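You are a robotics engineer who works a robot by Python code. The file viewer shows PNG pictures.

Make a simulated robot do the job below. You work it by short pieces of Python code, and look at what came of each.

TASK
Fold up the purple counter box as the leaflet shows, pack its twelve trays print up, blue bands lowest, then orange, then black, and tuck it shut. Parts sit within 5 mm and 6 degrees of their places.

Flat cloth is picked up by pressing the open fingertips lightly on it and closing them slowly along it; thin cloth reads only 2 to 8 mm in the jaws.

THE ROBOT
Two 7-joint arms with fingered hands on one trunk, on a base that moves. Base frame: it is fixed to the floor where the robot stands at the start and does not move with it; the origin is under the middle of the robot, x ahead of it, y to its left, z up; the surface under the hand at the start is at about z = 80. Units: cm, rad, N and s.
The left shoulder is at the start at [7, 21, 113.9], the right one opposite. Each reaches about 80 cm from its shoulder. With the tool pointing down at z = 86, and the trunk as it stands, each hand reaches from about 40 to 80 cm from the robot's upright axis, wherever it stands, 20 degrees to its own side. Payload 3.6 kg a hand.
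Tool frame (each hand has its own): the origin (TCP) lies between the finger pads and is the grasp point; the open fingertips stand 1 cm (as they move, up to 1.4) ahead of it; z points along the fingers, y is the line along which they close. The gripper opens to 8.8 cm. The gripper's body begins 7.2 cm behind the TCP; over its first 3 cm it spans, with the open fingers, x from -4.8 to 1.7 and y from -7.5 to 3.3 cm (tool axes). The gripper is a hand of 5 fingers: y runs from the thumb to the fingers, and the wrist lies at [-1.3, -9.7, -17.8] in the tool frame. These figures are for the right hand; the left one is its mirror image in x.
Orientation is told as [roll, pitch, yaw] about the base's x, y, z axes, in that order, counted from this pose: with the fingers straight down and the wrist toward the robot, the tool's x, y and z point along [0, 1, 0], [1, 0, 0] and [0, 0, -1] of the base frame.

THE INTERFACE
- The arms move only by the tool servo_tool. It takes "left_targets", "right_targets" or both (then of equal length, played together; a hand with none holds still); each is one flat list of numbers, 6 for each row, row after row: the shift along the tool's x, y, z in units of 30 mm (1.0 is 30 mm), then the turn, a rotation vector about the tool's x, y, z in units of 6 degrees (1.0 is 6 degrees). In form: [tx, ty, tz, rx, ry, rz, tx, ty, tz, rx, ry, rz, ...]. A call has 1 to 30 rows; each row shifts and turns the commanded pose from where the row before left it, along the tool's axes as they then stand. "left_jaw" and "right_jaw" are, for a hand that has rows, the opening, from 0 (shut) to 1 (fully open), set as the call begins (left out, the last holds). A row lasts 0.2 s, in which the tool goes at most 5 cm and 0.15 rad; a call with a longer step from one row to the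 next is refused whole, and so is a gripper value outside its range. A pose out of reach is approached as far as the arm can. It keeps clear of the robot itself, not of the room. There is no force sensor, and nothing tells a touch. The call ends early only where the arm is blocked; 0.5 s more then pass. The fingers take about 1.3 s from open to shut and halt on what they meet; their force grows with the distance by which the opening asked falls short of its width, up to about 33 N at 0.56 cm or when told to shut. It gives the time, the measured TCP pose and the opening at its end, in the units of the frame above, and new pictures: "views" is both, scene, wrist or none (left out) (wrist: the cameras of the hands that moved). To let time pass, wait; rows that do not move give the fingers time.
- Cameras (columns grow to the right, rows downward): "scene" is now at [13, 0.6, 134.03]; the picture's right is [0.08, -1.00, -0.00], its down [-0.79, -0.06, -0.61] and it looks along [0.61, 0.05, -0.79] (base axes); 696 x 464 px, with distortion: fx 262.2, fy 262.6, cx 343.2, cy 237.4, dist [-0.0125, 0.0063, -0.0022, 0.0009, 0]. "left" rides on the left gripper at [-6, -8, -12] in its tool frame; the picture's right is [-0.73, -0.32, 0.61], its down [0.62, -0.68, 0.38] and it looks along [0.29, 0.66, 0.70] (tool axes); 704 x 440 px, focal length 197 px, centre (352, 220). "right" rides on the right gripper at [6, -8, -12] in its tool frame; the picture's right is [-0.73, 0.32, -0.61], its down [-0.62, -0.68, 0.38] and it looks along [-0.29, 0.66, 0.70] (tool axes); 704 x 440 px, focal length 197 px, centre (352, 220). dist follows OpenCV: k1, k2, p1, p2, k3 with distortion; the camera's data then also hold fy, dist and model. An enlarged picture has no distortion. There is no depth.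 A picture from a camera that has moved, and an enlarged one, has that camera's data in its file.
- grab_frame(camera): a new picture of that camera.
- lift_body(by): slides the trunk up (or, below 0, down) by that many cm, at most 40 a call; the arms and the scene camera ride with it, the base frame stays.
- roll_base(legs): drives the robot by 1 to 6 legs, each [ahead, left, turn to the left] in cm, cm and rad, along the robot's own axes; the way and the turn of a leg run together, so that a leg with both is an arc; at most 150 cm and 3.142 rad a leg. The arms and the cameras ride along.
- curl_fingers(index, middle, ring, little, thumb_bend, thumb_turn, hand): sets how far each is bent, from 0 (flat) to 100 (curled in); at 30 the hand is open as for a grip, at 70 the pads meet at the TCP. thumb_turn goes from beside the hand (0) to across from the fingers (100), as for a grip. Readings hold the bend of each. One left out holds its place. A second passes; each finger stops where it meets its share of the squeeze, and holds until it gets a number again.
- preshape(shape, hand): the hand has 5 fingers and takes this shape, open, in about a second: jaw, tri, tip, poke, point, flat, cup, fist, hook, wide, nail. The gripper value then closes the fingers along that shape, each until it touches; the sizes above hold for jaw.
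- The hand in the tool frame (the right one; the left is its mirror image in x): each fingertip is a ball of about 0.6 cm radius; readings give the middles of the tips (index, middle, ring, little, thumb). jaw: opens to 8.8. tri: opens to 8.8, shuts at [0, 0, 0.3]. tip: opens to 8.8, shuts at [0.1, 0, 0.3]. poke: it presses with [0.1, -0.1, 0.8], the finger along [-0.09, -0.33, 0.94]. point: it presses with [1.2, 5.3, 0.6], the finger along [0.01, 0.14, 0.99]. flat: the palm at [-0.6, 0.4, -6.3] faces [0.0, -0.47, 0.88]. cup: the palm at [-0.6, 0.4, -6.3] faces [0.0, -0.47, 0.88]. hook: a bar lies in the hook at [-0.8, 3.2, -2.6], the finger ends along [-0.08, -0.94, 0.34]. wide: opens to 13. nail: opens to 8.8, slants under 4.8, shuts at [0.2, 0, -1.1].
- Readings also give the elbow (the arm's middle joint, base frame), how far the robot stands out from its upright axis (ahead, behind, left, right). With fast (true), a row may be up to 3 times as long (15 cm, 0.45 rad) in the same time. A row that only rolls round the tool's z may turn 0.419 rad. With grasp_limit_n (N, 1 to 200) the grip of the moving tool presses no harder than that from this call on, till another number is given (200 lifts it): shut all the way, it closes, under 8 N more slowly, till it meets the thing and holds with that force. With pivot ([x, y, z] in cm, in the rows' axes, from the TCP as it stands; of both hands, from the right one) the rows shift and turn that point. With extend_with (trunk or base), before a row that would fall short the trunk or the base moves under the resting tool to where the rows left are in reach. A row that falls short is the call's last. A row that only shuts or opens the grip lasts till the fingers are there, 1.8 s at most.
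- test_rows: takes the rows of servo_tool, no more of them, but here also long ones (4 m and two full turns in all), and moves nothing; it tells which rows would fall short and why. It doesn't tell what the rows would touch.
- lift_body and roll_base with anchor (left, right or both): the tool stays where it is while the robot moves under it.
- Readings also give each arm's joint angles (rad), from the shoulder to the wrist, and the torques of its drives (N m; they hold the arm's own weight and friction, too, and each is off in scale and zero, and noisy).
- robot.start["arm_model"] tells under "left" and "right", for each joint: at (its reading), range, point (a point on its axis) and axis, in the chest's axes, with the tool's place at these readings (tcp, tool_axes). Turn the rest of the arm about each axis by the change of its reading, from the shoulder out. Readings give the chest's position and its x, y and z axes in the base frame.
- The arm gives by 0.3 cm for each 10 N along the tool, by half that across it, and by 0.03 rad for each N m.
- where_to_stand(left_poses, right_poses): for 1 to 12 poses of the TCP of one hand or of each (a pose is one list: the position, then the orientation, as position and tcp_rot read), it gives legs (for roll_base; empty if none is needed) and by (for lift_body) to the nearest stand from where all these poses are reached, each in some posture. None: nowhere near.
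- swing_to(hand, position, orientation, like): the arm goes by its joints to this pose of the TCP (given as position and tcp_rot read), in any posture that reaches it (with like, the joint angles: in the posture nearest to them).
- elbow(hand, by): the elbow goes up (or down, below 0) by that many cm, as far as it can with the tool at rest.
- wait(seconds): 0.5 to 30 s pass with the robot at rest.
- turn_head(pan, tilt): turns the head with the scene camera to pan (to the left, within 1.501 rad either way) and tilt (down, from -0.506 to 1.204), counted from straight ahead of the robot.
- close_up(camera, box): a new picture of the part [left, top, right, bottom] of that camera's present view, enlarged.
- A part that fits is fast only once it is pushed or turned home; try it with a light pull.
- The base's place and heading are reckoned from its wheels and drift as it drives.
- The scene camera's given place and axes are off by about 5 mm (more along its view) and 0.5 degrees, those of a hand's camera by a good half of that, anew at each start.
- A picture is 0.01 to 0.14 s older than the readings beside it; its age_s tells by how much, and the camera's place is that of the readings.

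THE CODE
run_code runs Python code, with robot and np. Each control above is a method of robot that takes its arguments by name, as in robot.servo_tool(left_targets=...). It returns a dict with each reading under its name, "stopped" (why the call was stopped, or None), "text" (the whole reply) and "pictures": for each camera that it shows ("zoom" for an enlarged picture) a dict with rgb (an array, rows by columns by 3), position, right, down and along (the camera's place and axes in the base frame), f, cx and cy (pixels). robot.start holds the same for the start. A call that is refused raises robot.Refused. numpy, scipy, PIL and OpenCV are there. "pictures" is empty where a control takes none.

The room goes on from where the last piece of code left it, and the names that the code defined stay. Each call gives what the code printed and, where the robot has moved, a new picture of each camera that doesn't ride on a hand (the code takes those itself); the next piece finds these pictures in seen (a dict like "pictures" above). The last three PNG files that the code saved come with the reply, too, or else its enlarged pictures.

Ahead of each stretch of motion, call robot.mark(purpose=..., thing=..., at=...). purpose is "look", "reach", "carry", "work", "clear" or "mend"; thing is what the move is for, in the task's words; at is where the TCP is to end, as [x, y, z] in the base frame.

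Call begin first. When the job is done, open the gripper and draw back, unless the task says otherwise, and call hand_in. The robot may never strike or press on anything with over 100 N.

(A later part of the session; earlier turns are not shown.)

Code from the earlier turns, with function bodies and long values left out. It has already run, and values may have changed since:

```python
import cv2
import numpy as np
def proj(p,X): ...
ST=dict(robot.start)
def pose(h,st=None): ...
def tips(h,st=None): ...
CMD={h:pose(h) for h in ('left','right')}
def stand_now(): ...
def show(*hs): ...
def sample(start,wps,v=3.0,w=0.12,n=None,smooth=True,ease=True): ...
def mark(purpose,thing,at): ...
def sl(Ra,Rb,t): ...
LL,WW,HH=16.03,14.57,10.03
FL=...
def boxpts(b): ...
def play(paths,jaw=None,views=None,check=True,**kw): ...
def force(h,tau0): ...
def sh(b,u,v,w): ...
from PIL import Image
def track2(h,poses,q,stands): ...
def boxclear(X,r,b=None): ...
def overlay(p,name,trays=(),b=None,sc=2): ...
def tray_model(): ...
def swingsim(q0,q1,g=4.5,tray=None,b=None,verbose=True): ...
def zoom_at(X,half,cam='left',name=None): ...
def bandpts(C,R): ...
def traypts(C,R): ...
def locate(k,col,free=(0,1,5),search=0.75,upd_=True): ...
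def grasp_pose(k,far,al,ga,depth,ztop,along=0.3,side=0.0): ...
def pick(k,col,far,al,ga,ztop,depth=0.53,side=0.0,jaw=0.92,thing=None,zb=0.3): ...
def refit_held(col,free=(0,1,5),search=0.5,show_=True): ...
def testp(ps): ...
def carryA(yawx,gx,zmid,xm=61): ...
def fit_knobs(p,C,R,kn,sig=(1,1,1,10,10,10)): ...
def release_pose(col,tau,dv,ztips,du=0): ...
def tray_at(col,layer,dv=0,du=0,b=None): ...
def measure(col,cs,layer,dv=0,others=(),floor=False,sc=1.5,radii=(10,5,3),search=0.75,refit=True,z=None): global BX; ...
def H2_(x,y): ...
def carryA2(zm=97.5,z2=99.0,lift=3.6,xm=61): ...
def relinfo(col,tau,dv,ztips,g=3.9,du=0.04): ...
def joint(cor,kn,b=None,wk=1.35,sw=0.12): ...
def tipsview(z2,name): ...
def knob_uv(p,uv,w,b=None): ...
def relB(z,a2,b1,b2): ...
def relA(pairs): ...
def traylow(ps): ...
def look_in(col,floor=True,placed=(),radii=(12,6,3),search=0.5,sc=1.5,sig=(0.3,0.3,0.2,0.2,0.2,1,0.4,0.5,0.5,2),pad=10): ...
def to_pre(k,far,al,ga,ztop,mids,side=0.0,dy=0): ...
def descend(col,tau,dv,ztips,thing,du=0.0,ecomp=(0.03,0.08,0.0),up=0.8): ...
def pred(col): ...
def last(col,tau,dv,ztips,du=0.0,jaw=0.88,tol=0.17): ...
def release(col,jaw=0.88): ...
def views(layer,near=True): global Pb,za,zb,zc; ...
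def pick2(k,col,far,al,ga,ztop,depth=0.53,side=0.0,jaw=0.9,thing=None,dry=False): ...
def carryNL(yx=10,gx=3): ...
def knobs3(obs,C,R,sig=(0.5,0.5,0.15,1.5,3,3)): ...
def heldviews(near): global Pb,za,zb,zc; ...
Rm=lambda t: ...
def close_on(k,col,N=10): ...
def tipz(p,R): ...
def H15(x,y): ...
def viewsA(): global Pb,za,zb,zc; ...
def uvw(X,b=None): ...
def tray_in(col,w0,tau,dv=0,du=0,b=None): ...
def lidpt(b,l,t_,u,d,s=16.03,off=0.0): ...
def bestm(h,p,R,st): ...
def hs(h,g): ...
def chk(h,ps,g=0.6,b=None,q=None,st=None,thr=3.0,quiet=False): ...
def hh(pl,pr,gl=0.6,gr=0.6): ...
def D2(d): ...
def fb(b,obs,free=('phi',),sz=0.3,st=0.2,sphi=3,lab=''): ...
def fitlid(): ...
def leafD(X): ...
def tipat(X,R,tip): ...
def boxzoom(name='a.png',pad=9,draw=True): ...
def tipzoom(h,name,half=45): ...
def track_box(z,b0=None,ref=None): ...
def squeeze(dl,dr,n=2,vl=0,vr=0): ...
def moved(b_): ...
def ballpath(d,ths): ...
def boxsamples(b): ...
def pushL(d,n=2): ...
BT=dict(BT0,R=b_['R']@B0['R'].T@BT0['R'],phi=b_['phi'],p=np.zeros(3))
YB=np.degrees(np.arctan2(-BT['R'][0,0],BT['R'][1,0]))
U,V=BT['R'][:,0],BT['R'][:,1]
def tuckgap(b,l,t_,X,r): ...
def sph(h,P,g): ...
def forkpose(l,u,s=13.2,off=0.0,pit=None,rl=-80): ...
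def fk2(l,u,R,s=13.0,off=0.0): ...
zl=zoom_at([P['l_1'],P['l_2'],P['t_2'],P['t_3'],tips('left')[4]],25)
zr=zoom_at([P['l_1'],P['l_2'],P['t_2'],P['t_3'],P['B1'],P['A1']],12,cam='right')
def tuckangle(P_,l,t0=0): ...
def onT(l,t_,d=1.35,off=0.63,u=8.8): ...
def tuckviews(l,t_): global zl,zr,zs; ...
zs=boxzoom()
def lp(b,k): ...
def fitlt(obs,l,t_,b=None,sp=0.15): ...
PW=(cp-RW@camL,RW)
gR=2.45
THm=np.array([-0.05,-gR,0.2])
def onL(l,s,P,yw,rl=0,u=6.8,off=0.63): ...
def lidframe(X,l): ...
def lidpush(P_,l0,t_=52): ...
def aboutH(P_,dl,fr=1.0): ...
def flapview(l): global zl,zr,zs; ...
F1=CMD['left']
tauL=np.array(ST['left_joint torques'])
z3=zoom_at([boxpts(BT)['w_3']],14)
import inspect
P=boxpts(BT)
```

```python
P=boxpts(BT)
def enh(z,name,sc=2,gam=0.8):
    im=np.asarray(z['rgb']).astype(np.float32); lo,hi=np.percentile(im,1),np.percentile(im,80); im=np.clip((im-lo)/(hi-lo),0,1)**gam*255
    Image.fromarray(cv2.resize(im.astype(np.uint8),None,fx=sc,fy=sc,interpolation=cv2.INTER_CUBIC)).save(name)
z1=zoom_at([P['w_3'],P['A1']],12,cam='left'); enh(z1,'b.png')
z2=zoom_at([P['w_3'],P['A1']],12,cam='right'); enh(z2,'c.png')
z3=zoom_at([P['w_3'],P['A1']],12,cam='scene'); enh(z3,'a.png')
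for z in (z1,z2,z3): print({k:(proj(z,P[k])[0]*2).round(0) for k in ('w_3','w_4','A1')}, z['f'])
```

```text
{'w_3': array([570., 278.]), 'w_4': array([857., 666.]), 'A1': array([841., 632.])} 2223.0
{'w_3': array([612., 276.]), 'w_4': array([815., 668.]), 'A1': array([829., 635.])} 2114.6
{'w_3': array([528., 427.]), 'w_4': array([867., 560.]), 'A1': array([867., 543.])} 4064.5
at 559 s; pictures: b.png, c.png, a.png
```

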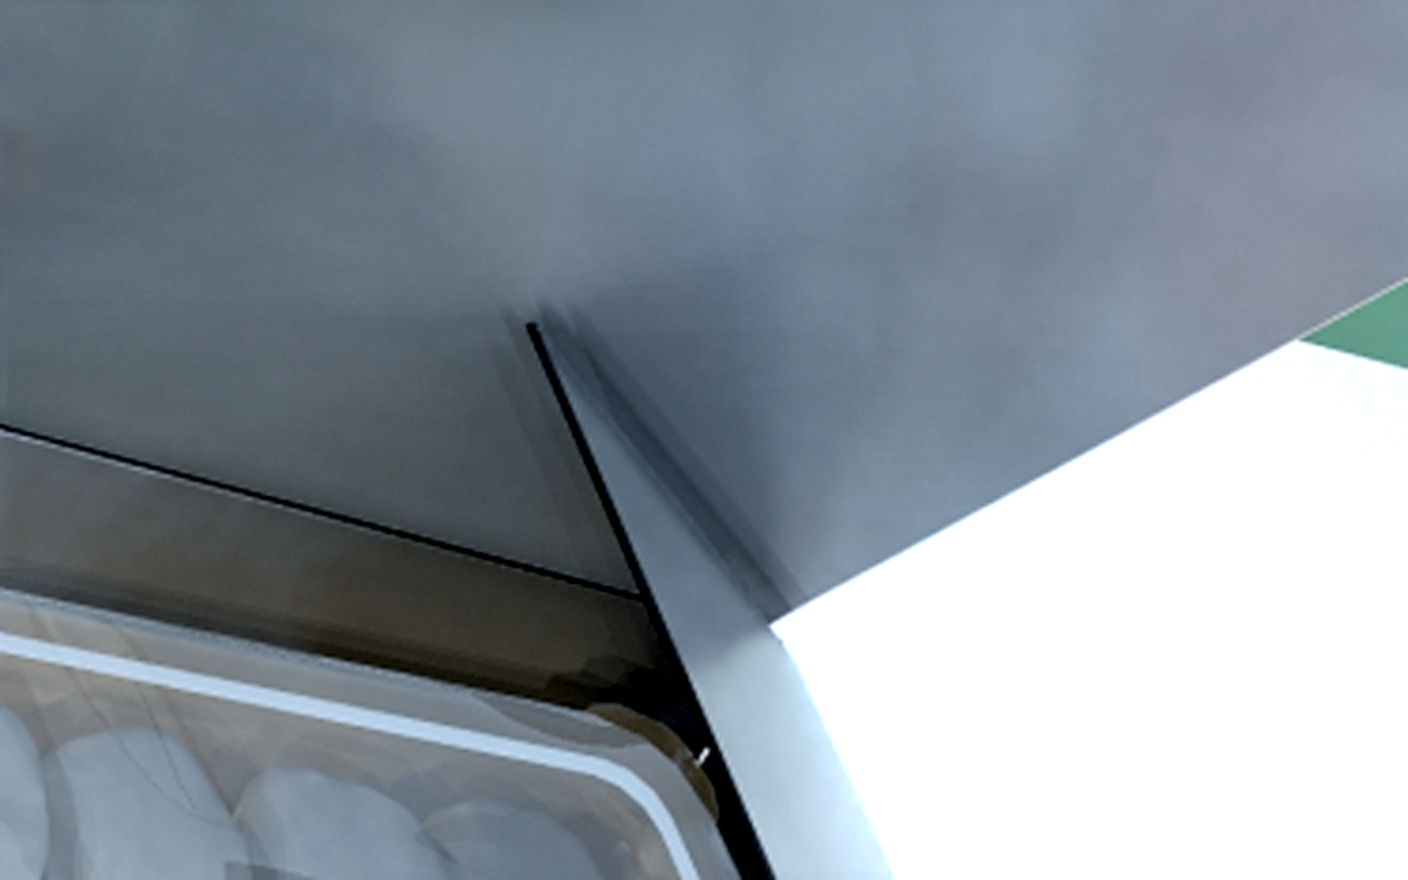

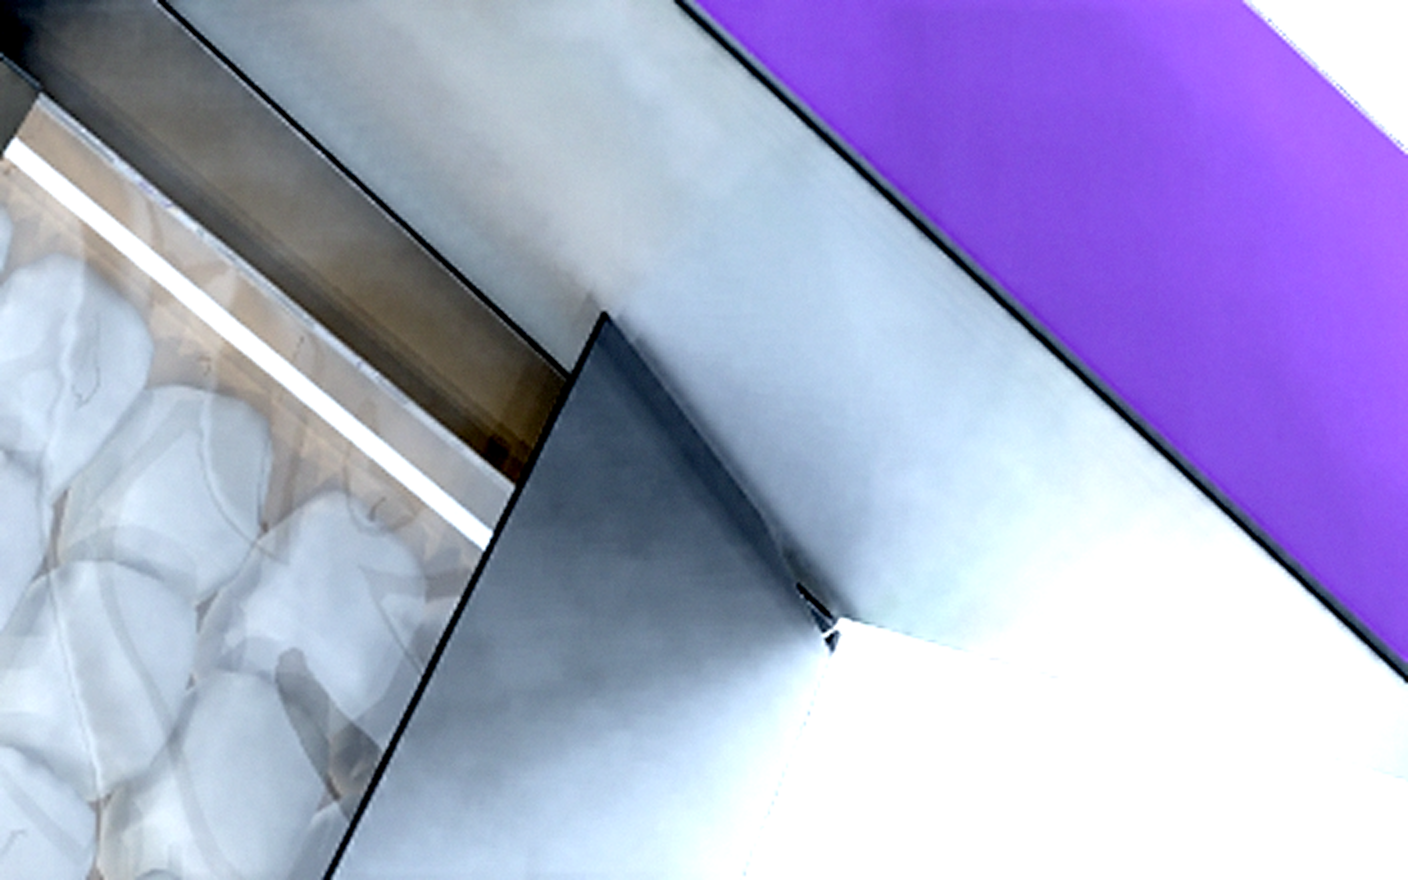

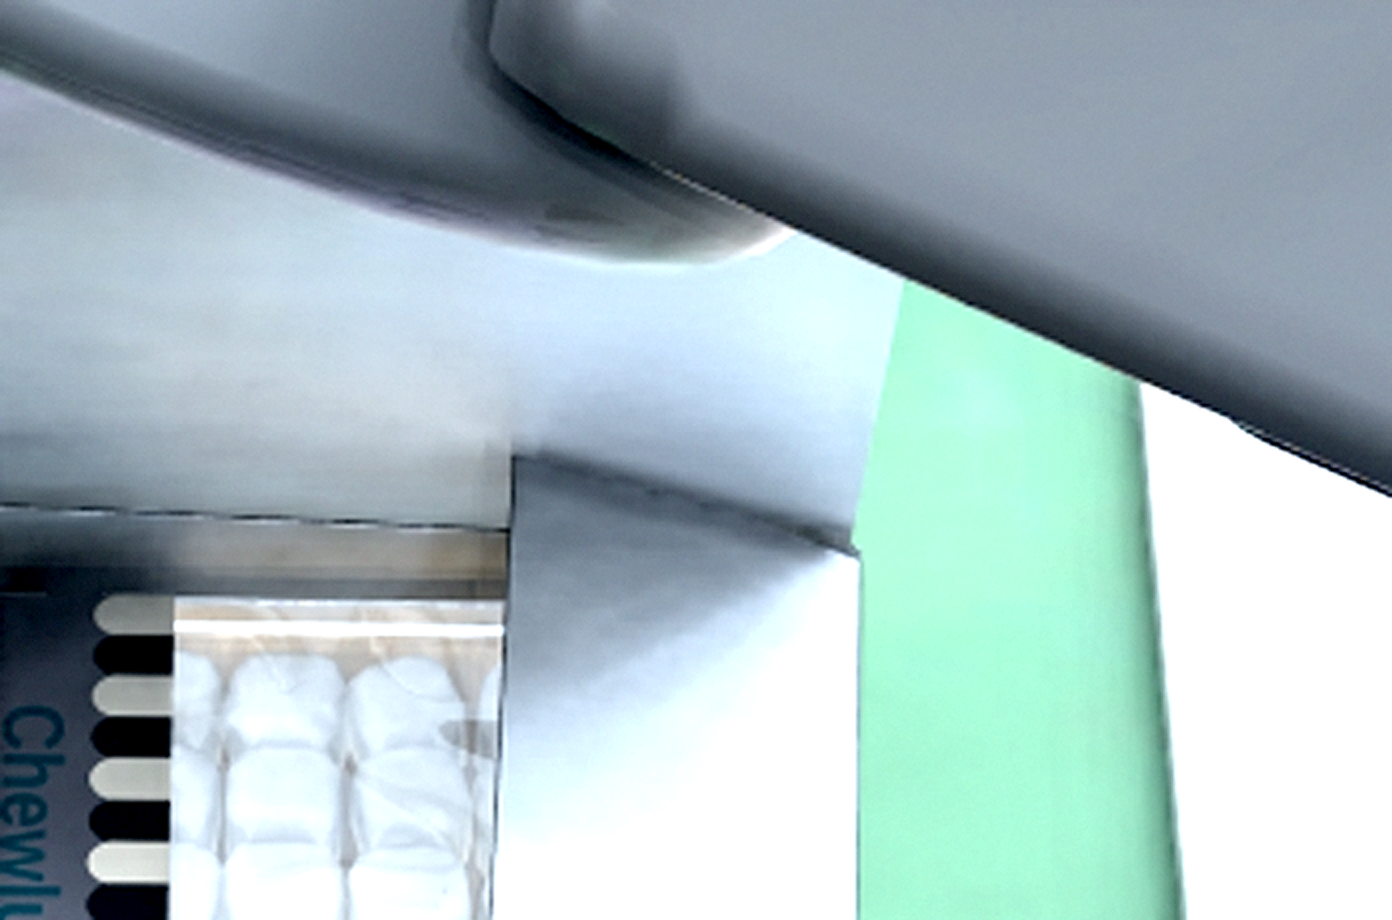

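```python
print(gR,THm,U,V,YB)
pl,Rl=CMD['left']
print(uvw(pl,BT), uvw(PW[0],BT))
X,r,Nm=sph('left',pose('left'),1.96)
for x,rr,n in zip(X,r,Nm): 
    lf=lidframe(x,26)
    if lf[0]<17.5: print(n,lf.round(1),round(rr,2))
```

```text
2.45 [-0.05 -2.45  0.2 ] [ 0.08  1.   -0.  ] [-1.    0.08 -0.  ] -4.580419751126158
(np.float64(11.686417283225229), np.float64(5.530038385520799), np.float64(19.884382778482955)) (np.float64(20.71934939708881), np.float64(4.434054985450282), np.float64(7.330230313986575))
idx [12.  11.7  1.1] 0.6
idx+ [12.9 12.   1.2] 0.65
idx+ [13.8 12.4  1.3] 0.7
idx+ [14.7 12.8  1.4] 0.75
idx+ [15.6 13.1  1.5] 0.8
idxP [15.6 13.1  1.5] 0.8
idxP+ [16.2 13.5  0.9] 0.85
idxP+ [16.7 13.9  0.4] 0.9
idxP+ [17.3 14.3 -0.2] 0.95
mid [12.5 10.3  0.8] 0.6
mid+ [13.4 10.7  0.9] 0.65
mid+ [14.3 11.   1. ] 0.7
mid+ [15.2 11.4  1.1] 0.75
mid+ [16.1 11.7  1.2] 0.8
midP [16.1 11.7  1.2] 0.8
midP+ [16.7 12.1  0.6] 0.85
midP+ [17.2 12.5  0.1] 0.9
ring [13.2  9.2  0.5] 0.6
ring+ [14.   9.5  0.6] 0.65
ring+ [14.9  9.8  0.7] 0.7
ring+ [15.7 10.1  0.8] 0.75
ring+ [16.6 10.4  0.9] 0.8
ringP [16.6 10.4  0.9] 0.8
ringP+ [17.2 10.7  0.4] 0.85
lit [14.7  8.4 -0.2] 0.6
lit+ [15.5  8.7 -0. ] 0.65
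lit+ [16.2  8.9  0.1] 0.7
lit+ [17.   9.1  0.3] 0.75
th [10.8 11.4 -2.7] 0.62
th+ [11.4 11.7 -3.1] 0.69
th+ [11.9 12.  -3.5] 0.76
th+ [12.4 12.3 -3.8] 0.83
th+ [13.  12.5 -4.2] 0.9
thP [13.  12.5 -4.2] 0.9
thP+ [14.  13.  -4.7] 1.05
thP+ [15.  13.5 -5.2] 1.2
thP+ [16.1 13.9 -5.7] 1.35
thP+ [17.1 14.4 -6.2] 1.5
cam [ 17.4  22.7 -12.2] 2.3
at 559 s; pictures: none, as the robot has not moved
```

```python
pl,Rl=CMD['left']
ez=np.array([0,0,1.])
def rpose(l):
    T=np.array([(26,15.0,18,13,7.3),(30,15.0,17,13,7.2),(50,14.9,14,12,6.8),(66,14.9,11,12,6.5),(76,14.7,8,12,6.3)])
    return onL(l,*[np.interp(l,T[:,0],T[:,k]) for k in (1,2,3)],0,np.interp(l,T[:,0],T[:,4]))
pre=onL(24,15.3,19,13,0,7.4,off=1.5)
psr=sample(CMD['right'],[pre,rpose(26.5)],n=5)+[rpose(l) for l in (28,29.5,31,32.5,34.5,36.5,38.5,40)]
psl=[CMD['left']]*5+sample(CMD['left'],[(pl+3*U+0.2*V,Rl),(pl+6.5*U+0.3*V-1.0*ez,sl(Rl,PW[1],0.12)),(PW[0]+0.3*U+5*ez,sl(Rl,PW[1],0.65)),PW],n=12)
n=max(len(psr),len(psl)); psr2=psr+[psr[-1]]*(n-len(psr))
ls=[lidpush(p,24)[0] for p in psr2]; print(ls); ls=np.maximum(ls,26)
print([lidpush(p,24) for p in psr[3::3]])
chk('left',psl[5:],1.96,b=[dict(BT,l=l) for l in ls[5:]])
for j in range(5,12):
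    X,r,Nm=sph('left',psl[j],1.96); c=boxclear(X,r,dict(BT,l=ls[j])); print(j,ls[j],round(c['l'][0],2),Nm[c['l'][1]])
chk('right',psr2,gR,b=[dict(BT,l=l) for l in ls])
print(hh(psl,psr2,1.96,gR)); print(testp(psl))
o=track2('left',psl,ST['left_joint angles'],stand_now()); print(np.array([x['q'] for x in o]).round(2))
```

```text
[np.float64(24.0), np.float64(24.0), np.float64(24.0), np.float64(24.75), np.float64(27.5), np.float64(29.0), np.float64(30.5), np.float64(32.0), np.float64(33.5), np.float64(35.25), np.float64(37.25), np.float64(39.25), np.float64(40.75), np.float64(40.75), np.float64(40.75), np.float64(40.75), np.float64(40.75)]
[(np.float64(24.75), np.str_('idx'), 0.02, 1.77, array([ 7.1, 15.8, -4. ])), (np.float64(30.5), np.str_('idx'), 0.04, 1.51, array([ 7. , 16.3, -3.9])), (np.float64(35.25), np.str_('idx'), -0.01, 1.42, array([ 6.9, 16.7, -3.8])), (np.float64(40.75), np.str_('idx'), 0.02, 1.22, array([ 6.8, 17.2, -3.6]))]
left 12 {'l': (0.56, 'ring', 0)} arm: m 0.41 clr 7.7 err 0.0 [ 0.18  0.58  0.05  0.94 -0.82  1.01  1.91] [ 30.  47. 101.]
5 29.0 0.56 ring
6 30.5 1.05 th
7 32.0 1.36 th
8 33.5 2.81 th
9 35.25 3.78 th
10 37.25 4.75 th
11 39.25 5.44 idx
right 17 {'l': (-0.01, 'idx', 9)} arm: m 0.26 clr 11.3 err 0.0 [ 1.27 -0.06 -1.56  1.49  0.44 -1.14  1.2 ] [ 28. -12. 117.]
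(3.8, 'idx', 'idx', 3)
every row is in reach
[[-0.11  0.56 -0.06  1.8  -0.73 -0.01  2.43]
 [-0.11  0.56 -0.06  1.8  -0.73 -0.01  2.43]
 [-0.11  0.56 -0.06  1.8  -0.73 -0.01  2.43]
 [-0.11  0.56 -0.06  1.8  -0.73 -0.01  2.43]
 [-0.11  0.56 -0.06  1.8  -0.73 -0.01  2.43]
 [-0.12  0.56 -0.03  1.8  -0.73  0.01  2.43]
 [-0.16  0.58  0.02  1.8  -0.72  0.05  2.44]
 [-0.18  0.59  0.07  1.77 -0.71  0.14  2.44]
 [-0.19  0.59  0.12  1.71 -0.71  0.24  2.42]
 [-0.17  0.6   0.14  1.64 -0.72  0.36  2.38]
 [-0.13  0.6   0.15  1.54 -0.73  0.48  2.32]
 [-0.07  0.6   0.15  1.42 -0.74  0.6   2.25]
 [-0.02  0.59  0.14  1.31 -0.75  0.71  2.18]
 [ 0.03  0.59  0.12  1.21 -0.77  0.8   2.1 ]
 [ 0.09  0.59  0.09  1.11 -0.79  0.89  2.03]
 [ 0.15  0.59  0.07  0.99 -0.81  0.97  1.95]
 [ 0.18  0.58  0.05  0.94 -0.82  1.01  1.91]]
at 559 s; pictures: scene
```

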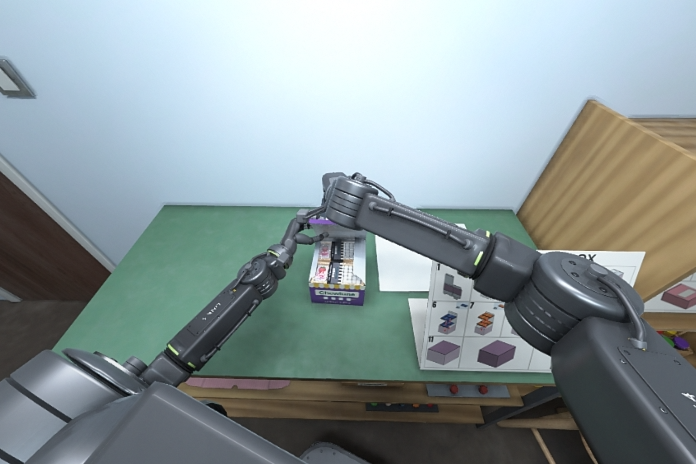

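```python
tauR=np.array(ST['right_joint torques'])
zl0,zs0=z1,zs
mark('work','lid',psr[6][0])
r=play({'right':psr[:6]+[rpose(30.2)]})
show('right'); print(force('right',tauR).round(1))
z1=zoom_at([P['w_3'],P['A1']],12,cam='left'); enh(z1,'b.png')
zs=boxzoom()
print(lidpush(pose('right'),24))
```

```text
right p [ 58.95  16.59 102.95] z [ 0.29  0.04 -0.96] y [0.95 0.14 0.29] err [-0.05  0.06 -0.04] 0.3deg gap 3.55 q [ 1.3  -0.09 -1.54  1.42  0.46 -1.09  1.16]
[-1.8 -1.2  1. ]
(np.float64(31.5), np.str_('idx'), 0.04, 1.46, array([ 7. , 16.4, -3.9]))
at 562 s; pictures: scene, b.png, a.png
```

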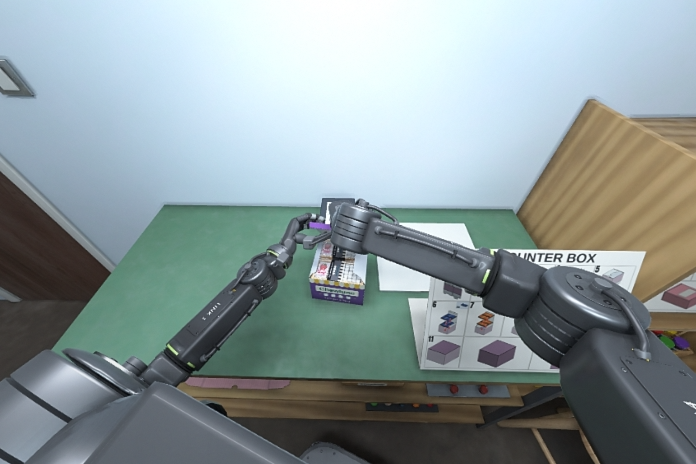

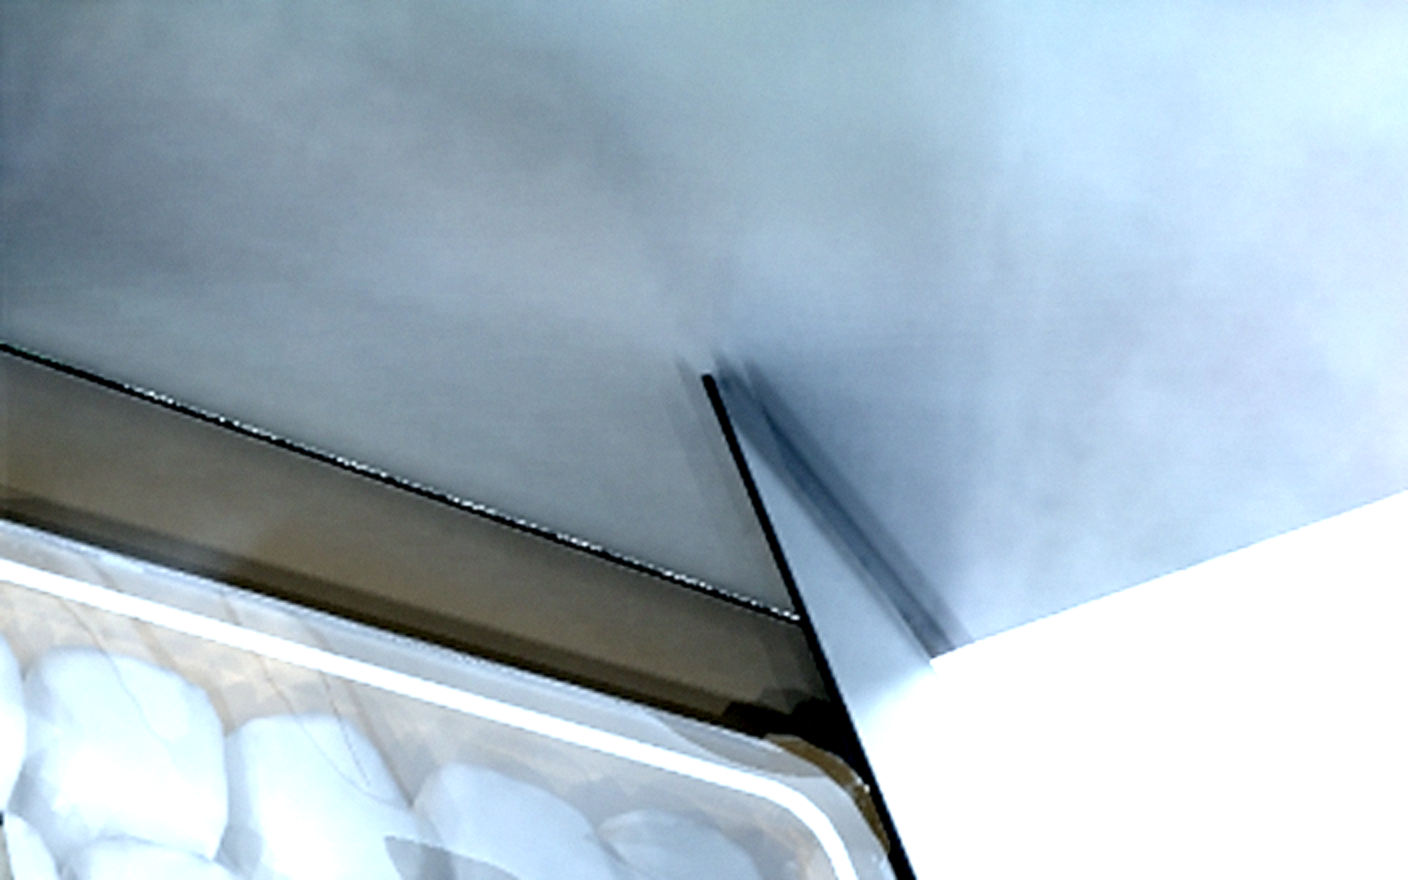

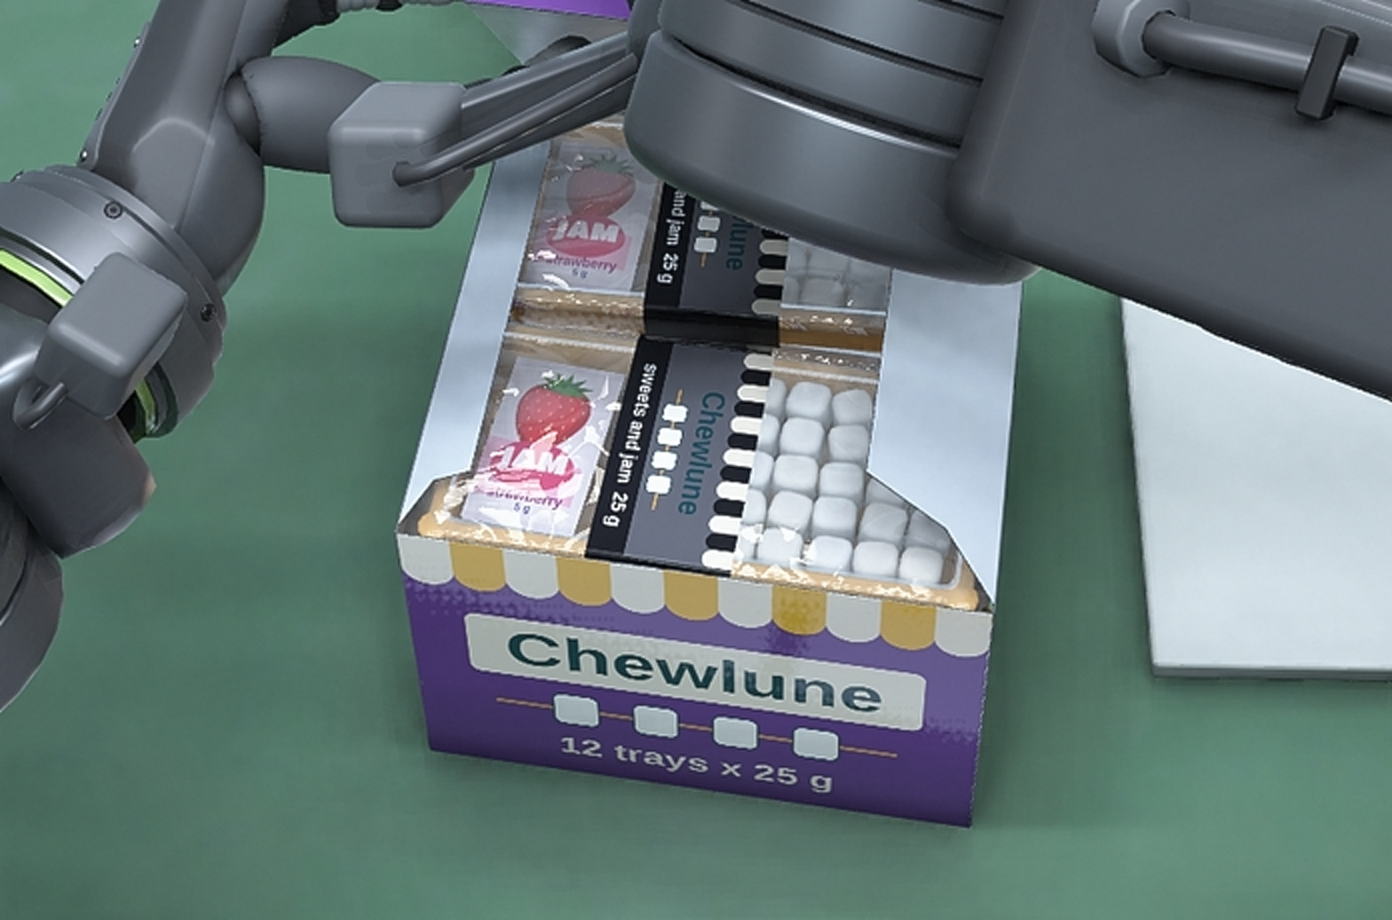

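```python
show()
for c,n in (('left','b.png'),('right','c.png')):
    p=robot.grab_frame(camera=c)['pictures'][c]
    Image.fromarray(cv2.resize(np.asarray(p['rgb']).astype(np.uint8),None,fx=2,fy=2,interpolation=cv2.INTER_CUBIC)).save(n)
z=zoom_at([tips('left')[i] for i in range(5)],25,cam='right'); overlay(z,'a.png',[],None,sc=2)
print((proj(z,tips('left'))*2).round(0))
print({k:v for k,v in ST.items() if 'bend' in k})
```

```text
left p [ 63.21  20.48 100.04] z [ 0.39 -0.9  -0.2 ] y [0.88 0.3  0.36] err [-0.16  0.09  0.08] 0.0deg gap 2.85 q [-0.12  0.56 -0.06  1.82 -0.73 -0.02  2.43]
right p [ 58.95  16.59 102.95] z [ 0.29  0.04 -0.96] y [0.95 0.14 0.29] err [-0.05  0.06 -0.04] 0.3deg gap 3.55 q [ 1.3  -0.09 -1.54  1.42  0.46 -1.09  1.16]
[[873. 272.]
 [772. 309.]
 [681. 309.]
 [538. 271.]
 [688. 627.]]
{'left_bend': [57.0, 57.0, 57.0, 57.0, 56.0, 100.0], 'right_bend': [53.0, 53.0, 53.0, 54.0, 53.0, 100.0]}
at 562 s; pictures: b.png, c.png, a.png
```

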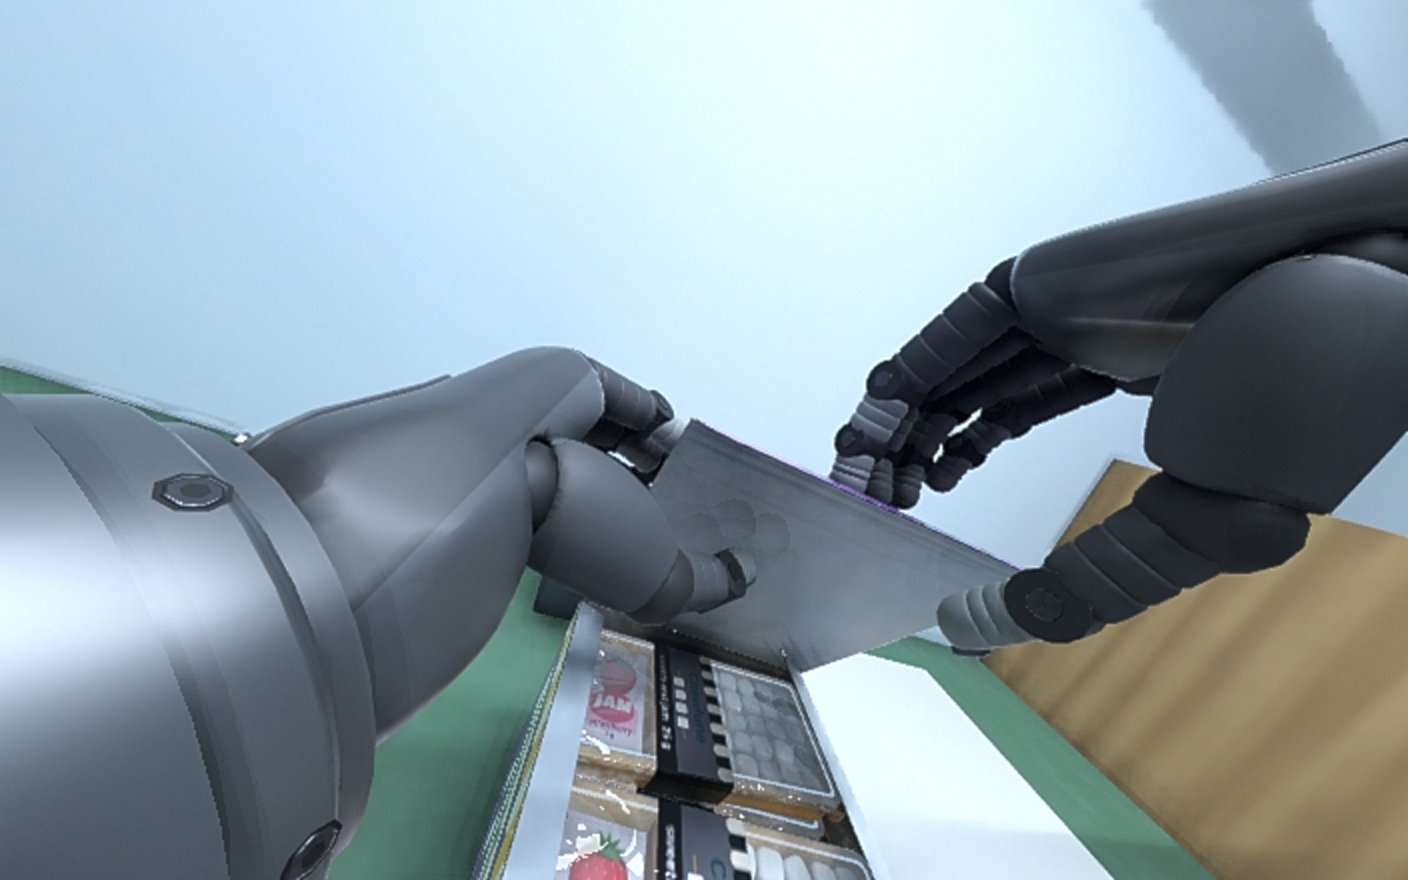

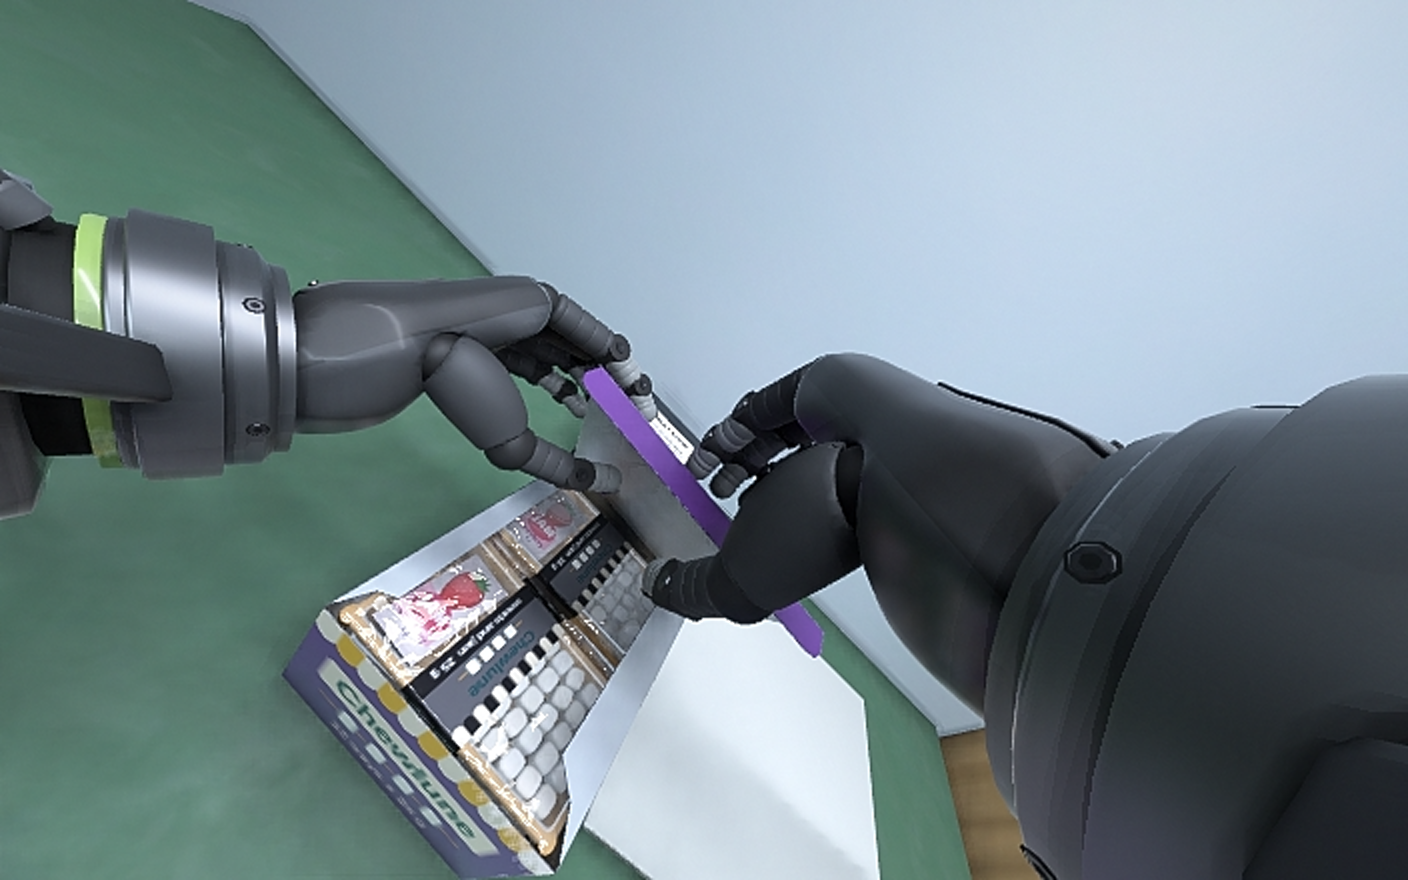

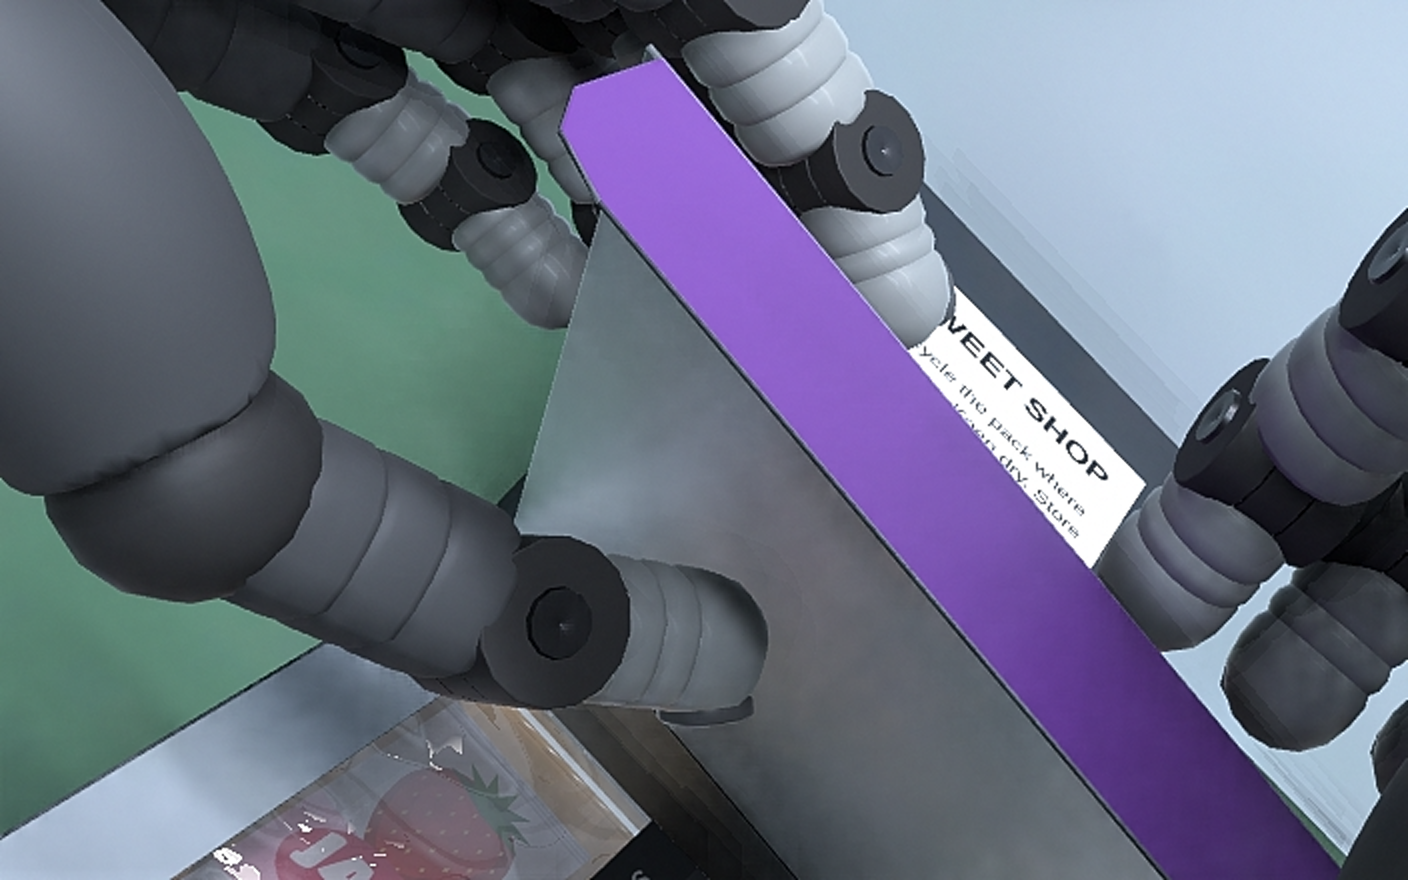

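```python
P=boxpts(BT)
zr=zoom_at([P[k] for k in ('C0','C1','D1','D0','B1','A1')],20,cam='right'); overlay(zr,'c.png',[],BT,sc=2)
zl=zoom_at([P[k] for k in ('B1','A1','l_1','l_2')]+[sh(BT,14.57,9,HH)],15,cam='left'); overlay(zl,'b.png',[],BT,sc=2)
zs=zoom_at([P[k] for k in ('C0','C1','D1','D0','w_2')],9,cam='scene'); overlay(zs,'a.png',[],BT,sc=2)
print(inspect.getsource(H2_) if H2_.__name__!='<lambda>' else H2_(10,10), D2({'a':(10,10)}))
```

```text
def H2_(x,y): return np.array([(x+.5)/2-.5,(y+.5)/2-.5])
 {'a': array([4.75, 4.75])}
at 562 s; pictures: c.png, b.png, a.png
```

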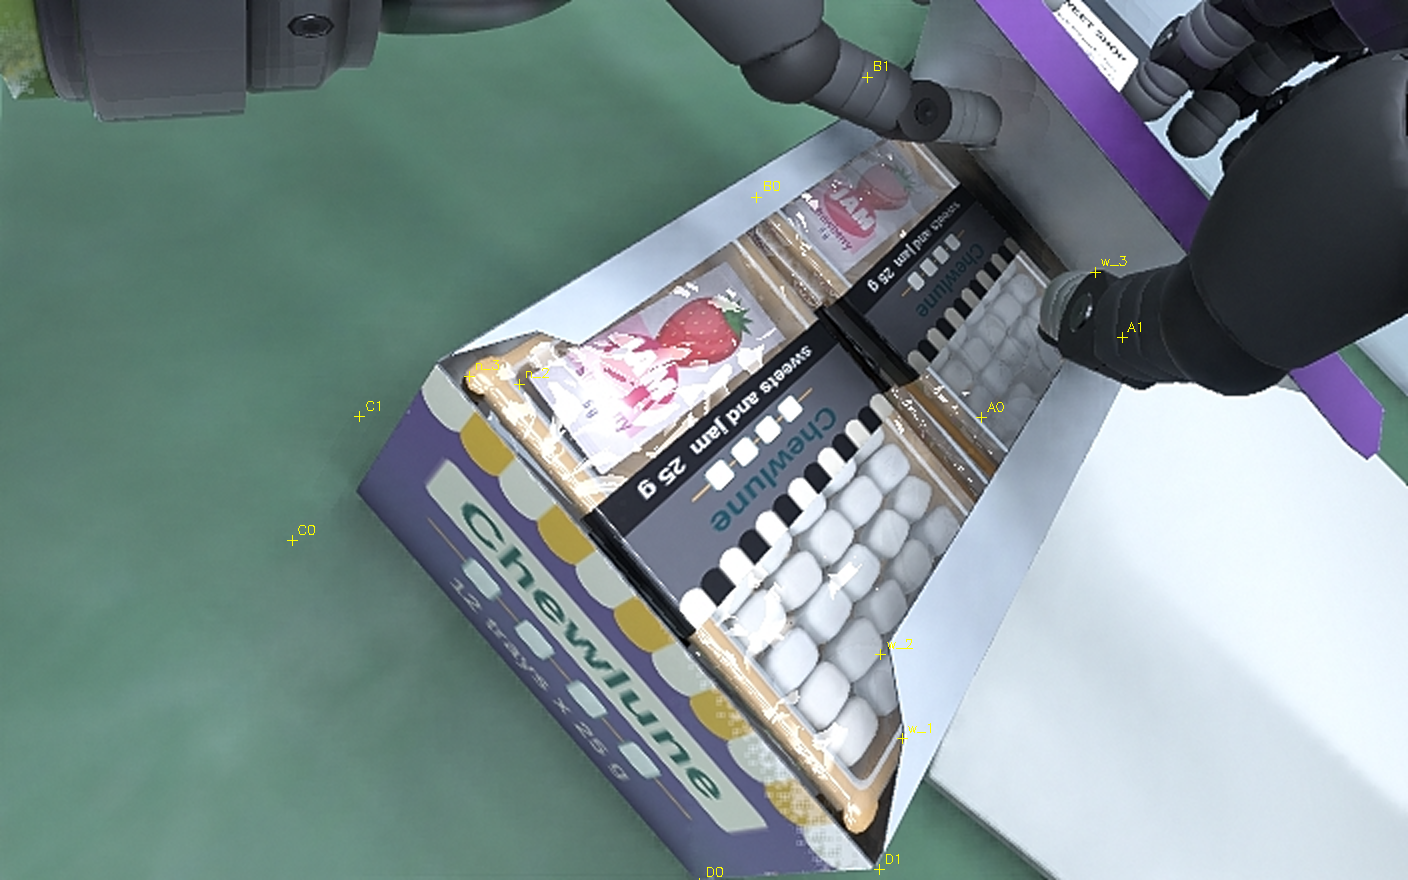

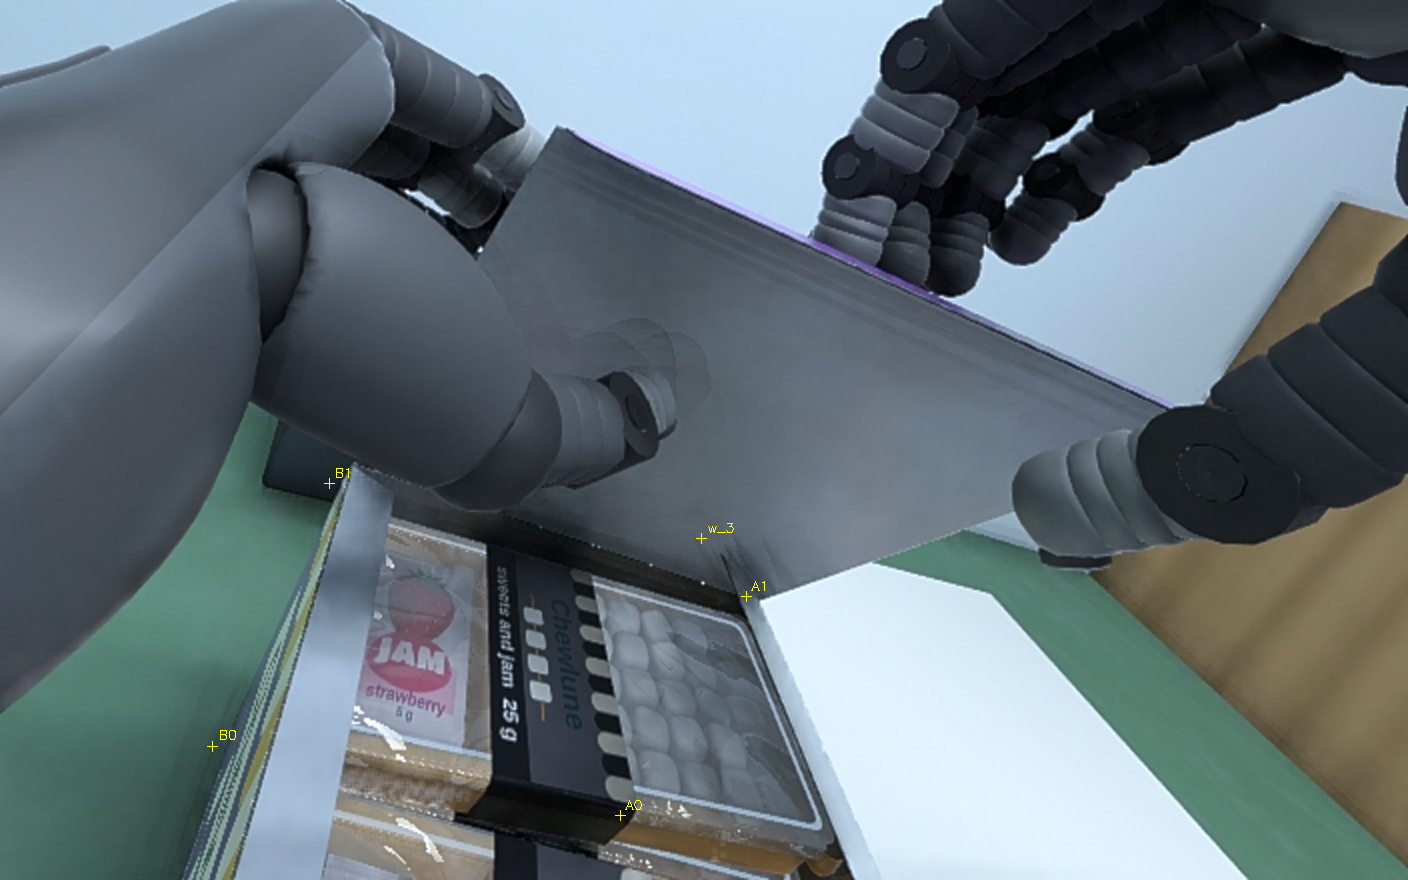

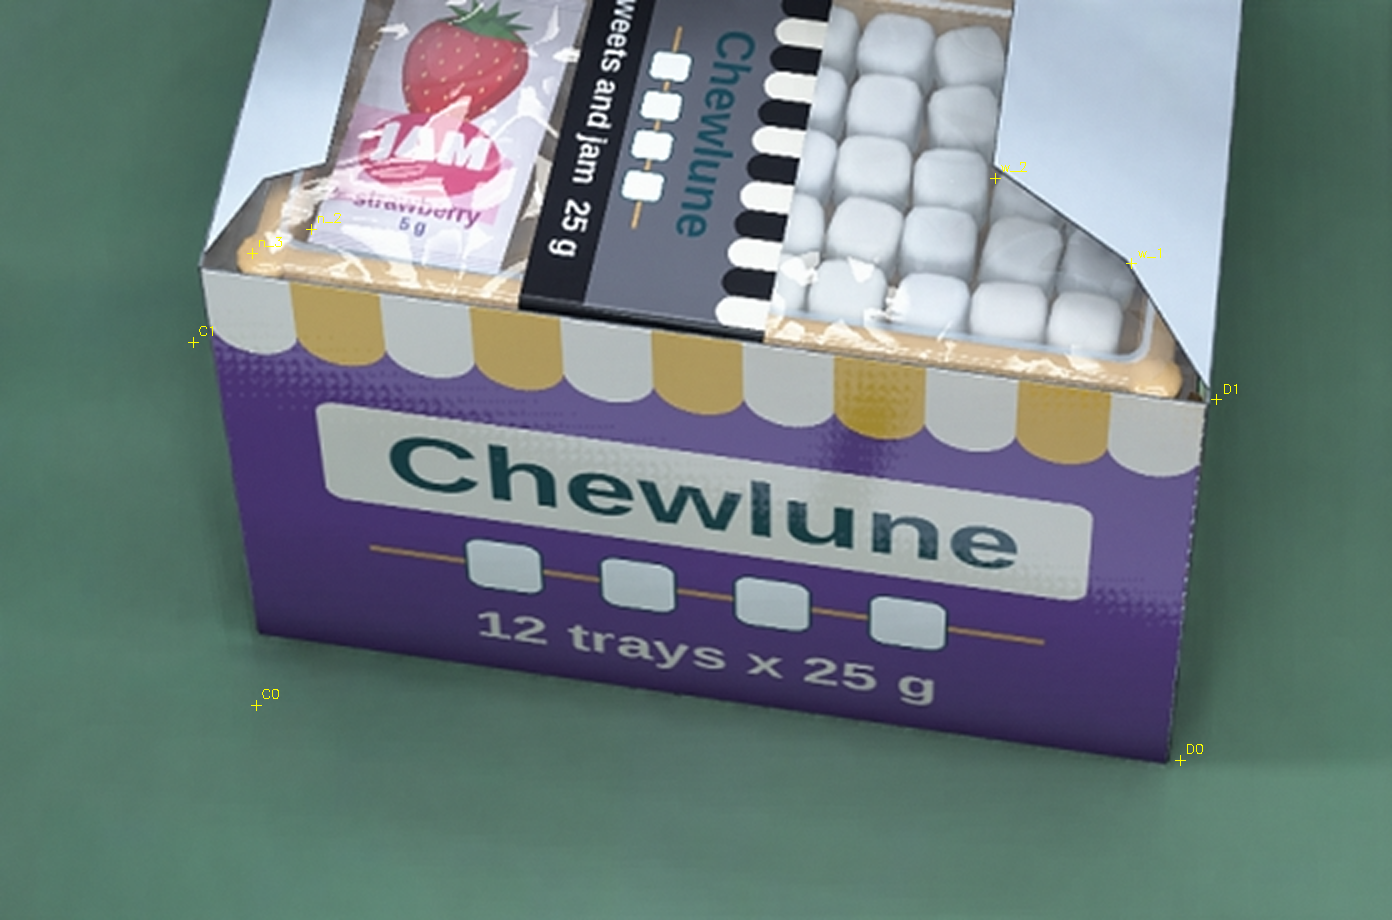

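```python
obs=[(zr,D2({'C1':(438,361),'C0':(357,490),'D1':(874,867),'w_2':(890,649)})),
     (zs,D2({'C1':(200,266),'C0':(259,632),'D1':(1206,404),'D0':(1169,763),'w_2':(996,167)})),
     (zl,D2({'B1':(352,464),'A1':(760,599),'w_3':(722,556)}))]
Bn=fb(BT,obs,free=('phi','w'),sz=0.15,st=3,sphi=5)
Bn2=fb(BT,obs,free=('phi','w'),sz=0.05,st=0.05,sphi=5)
print(boxpts(Bn2)['B0'],boxpts(Bn2)['C0'],boxpts(Bn2)['D0'])
print(boxpts(BT)['B0'],boxpts(BT)['C0'],boxpts(BT)['D0'])
```

```text
A0 [67.84  7.69 80.01] yaw -10.16 tilt [-0.09  0.03] {'phi': '92.71+-0.26', 'w': '52.85+-0.82'} [('C1', 2.5), ('C0', 2.0), ('D1', 1.7), ('w_2', 1.5), ('C1', 1.0), ('C0', 2.6), ('D1', 1.2), ('D0', 0.3), ('w_2', 1.2), ('B1', 2.0), ('A1', 2.1), ('w_3', 8.8)]
 A0 [67.85  7.71 80.03] yaw -10.09 tilt [-0.  0.] {'phi': '92.68+-0.24', 'w': '53.09+-0.69'} [('C1', 2.8), ('C0', 2.5), ('D1', 1.4), ('w_2', 1.5), ('C1', 1.0), ('C0', 2.2), ('D1', 1.1), ('D0', 0.1), ('w_2', 1.1), ('B1', 2.2), ('A1', 1.8), ('w_3', 9.0)]
[70.4  22.05 80.03] [54.5  24.12 80.03] [51.95  9.78 80.03]
[69.11 22.81 80.08] [53.14 24.13 80.08] [51.97  9.61 80.08]
at 562 s; pictures: none, as the robot has not moved
```

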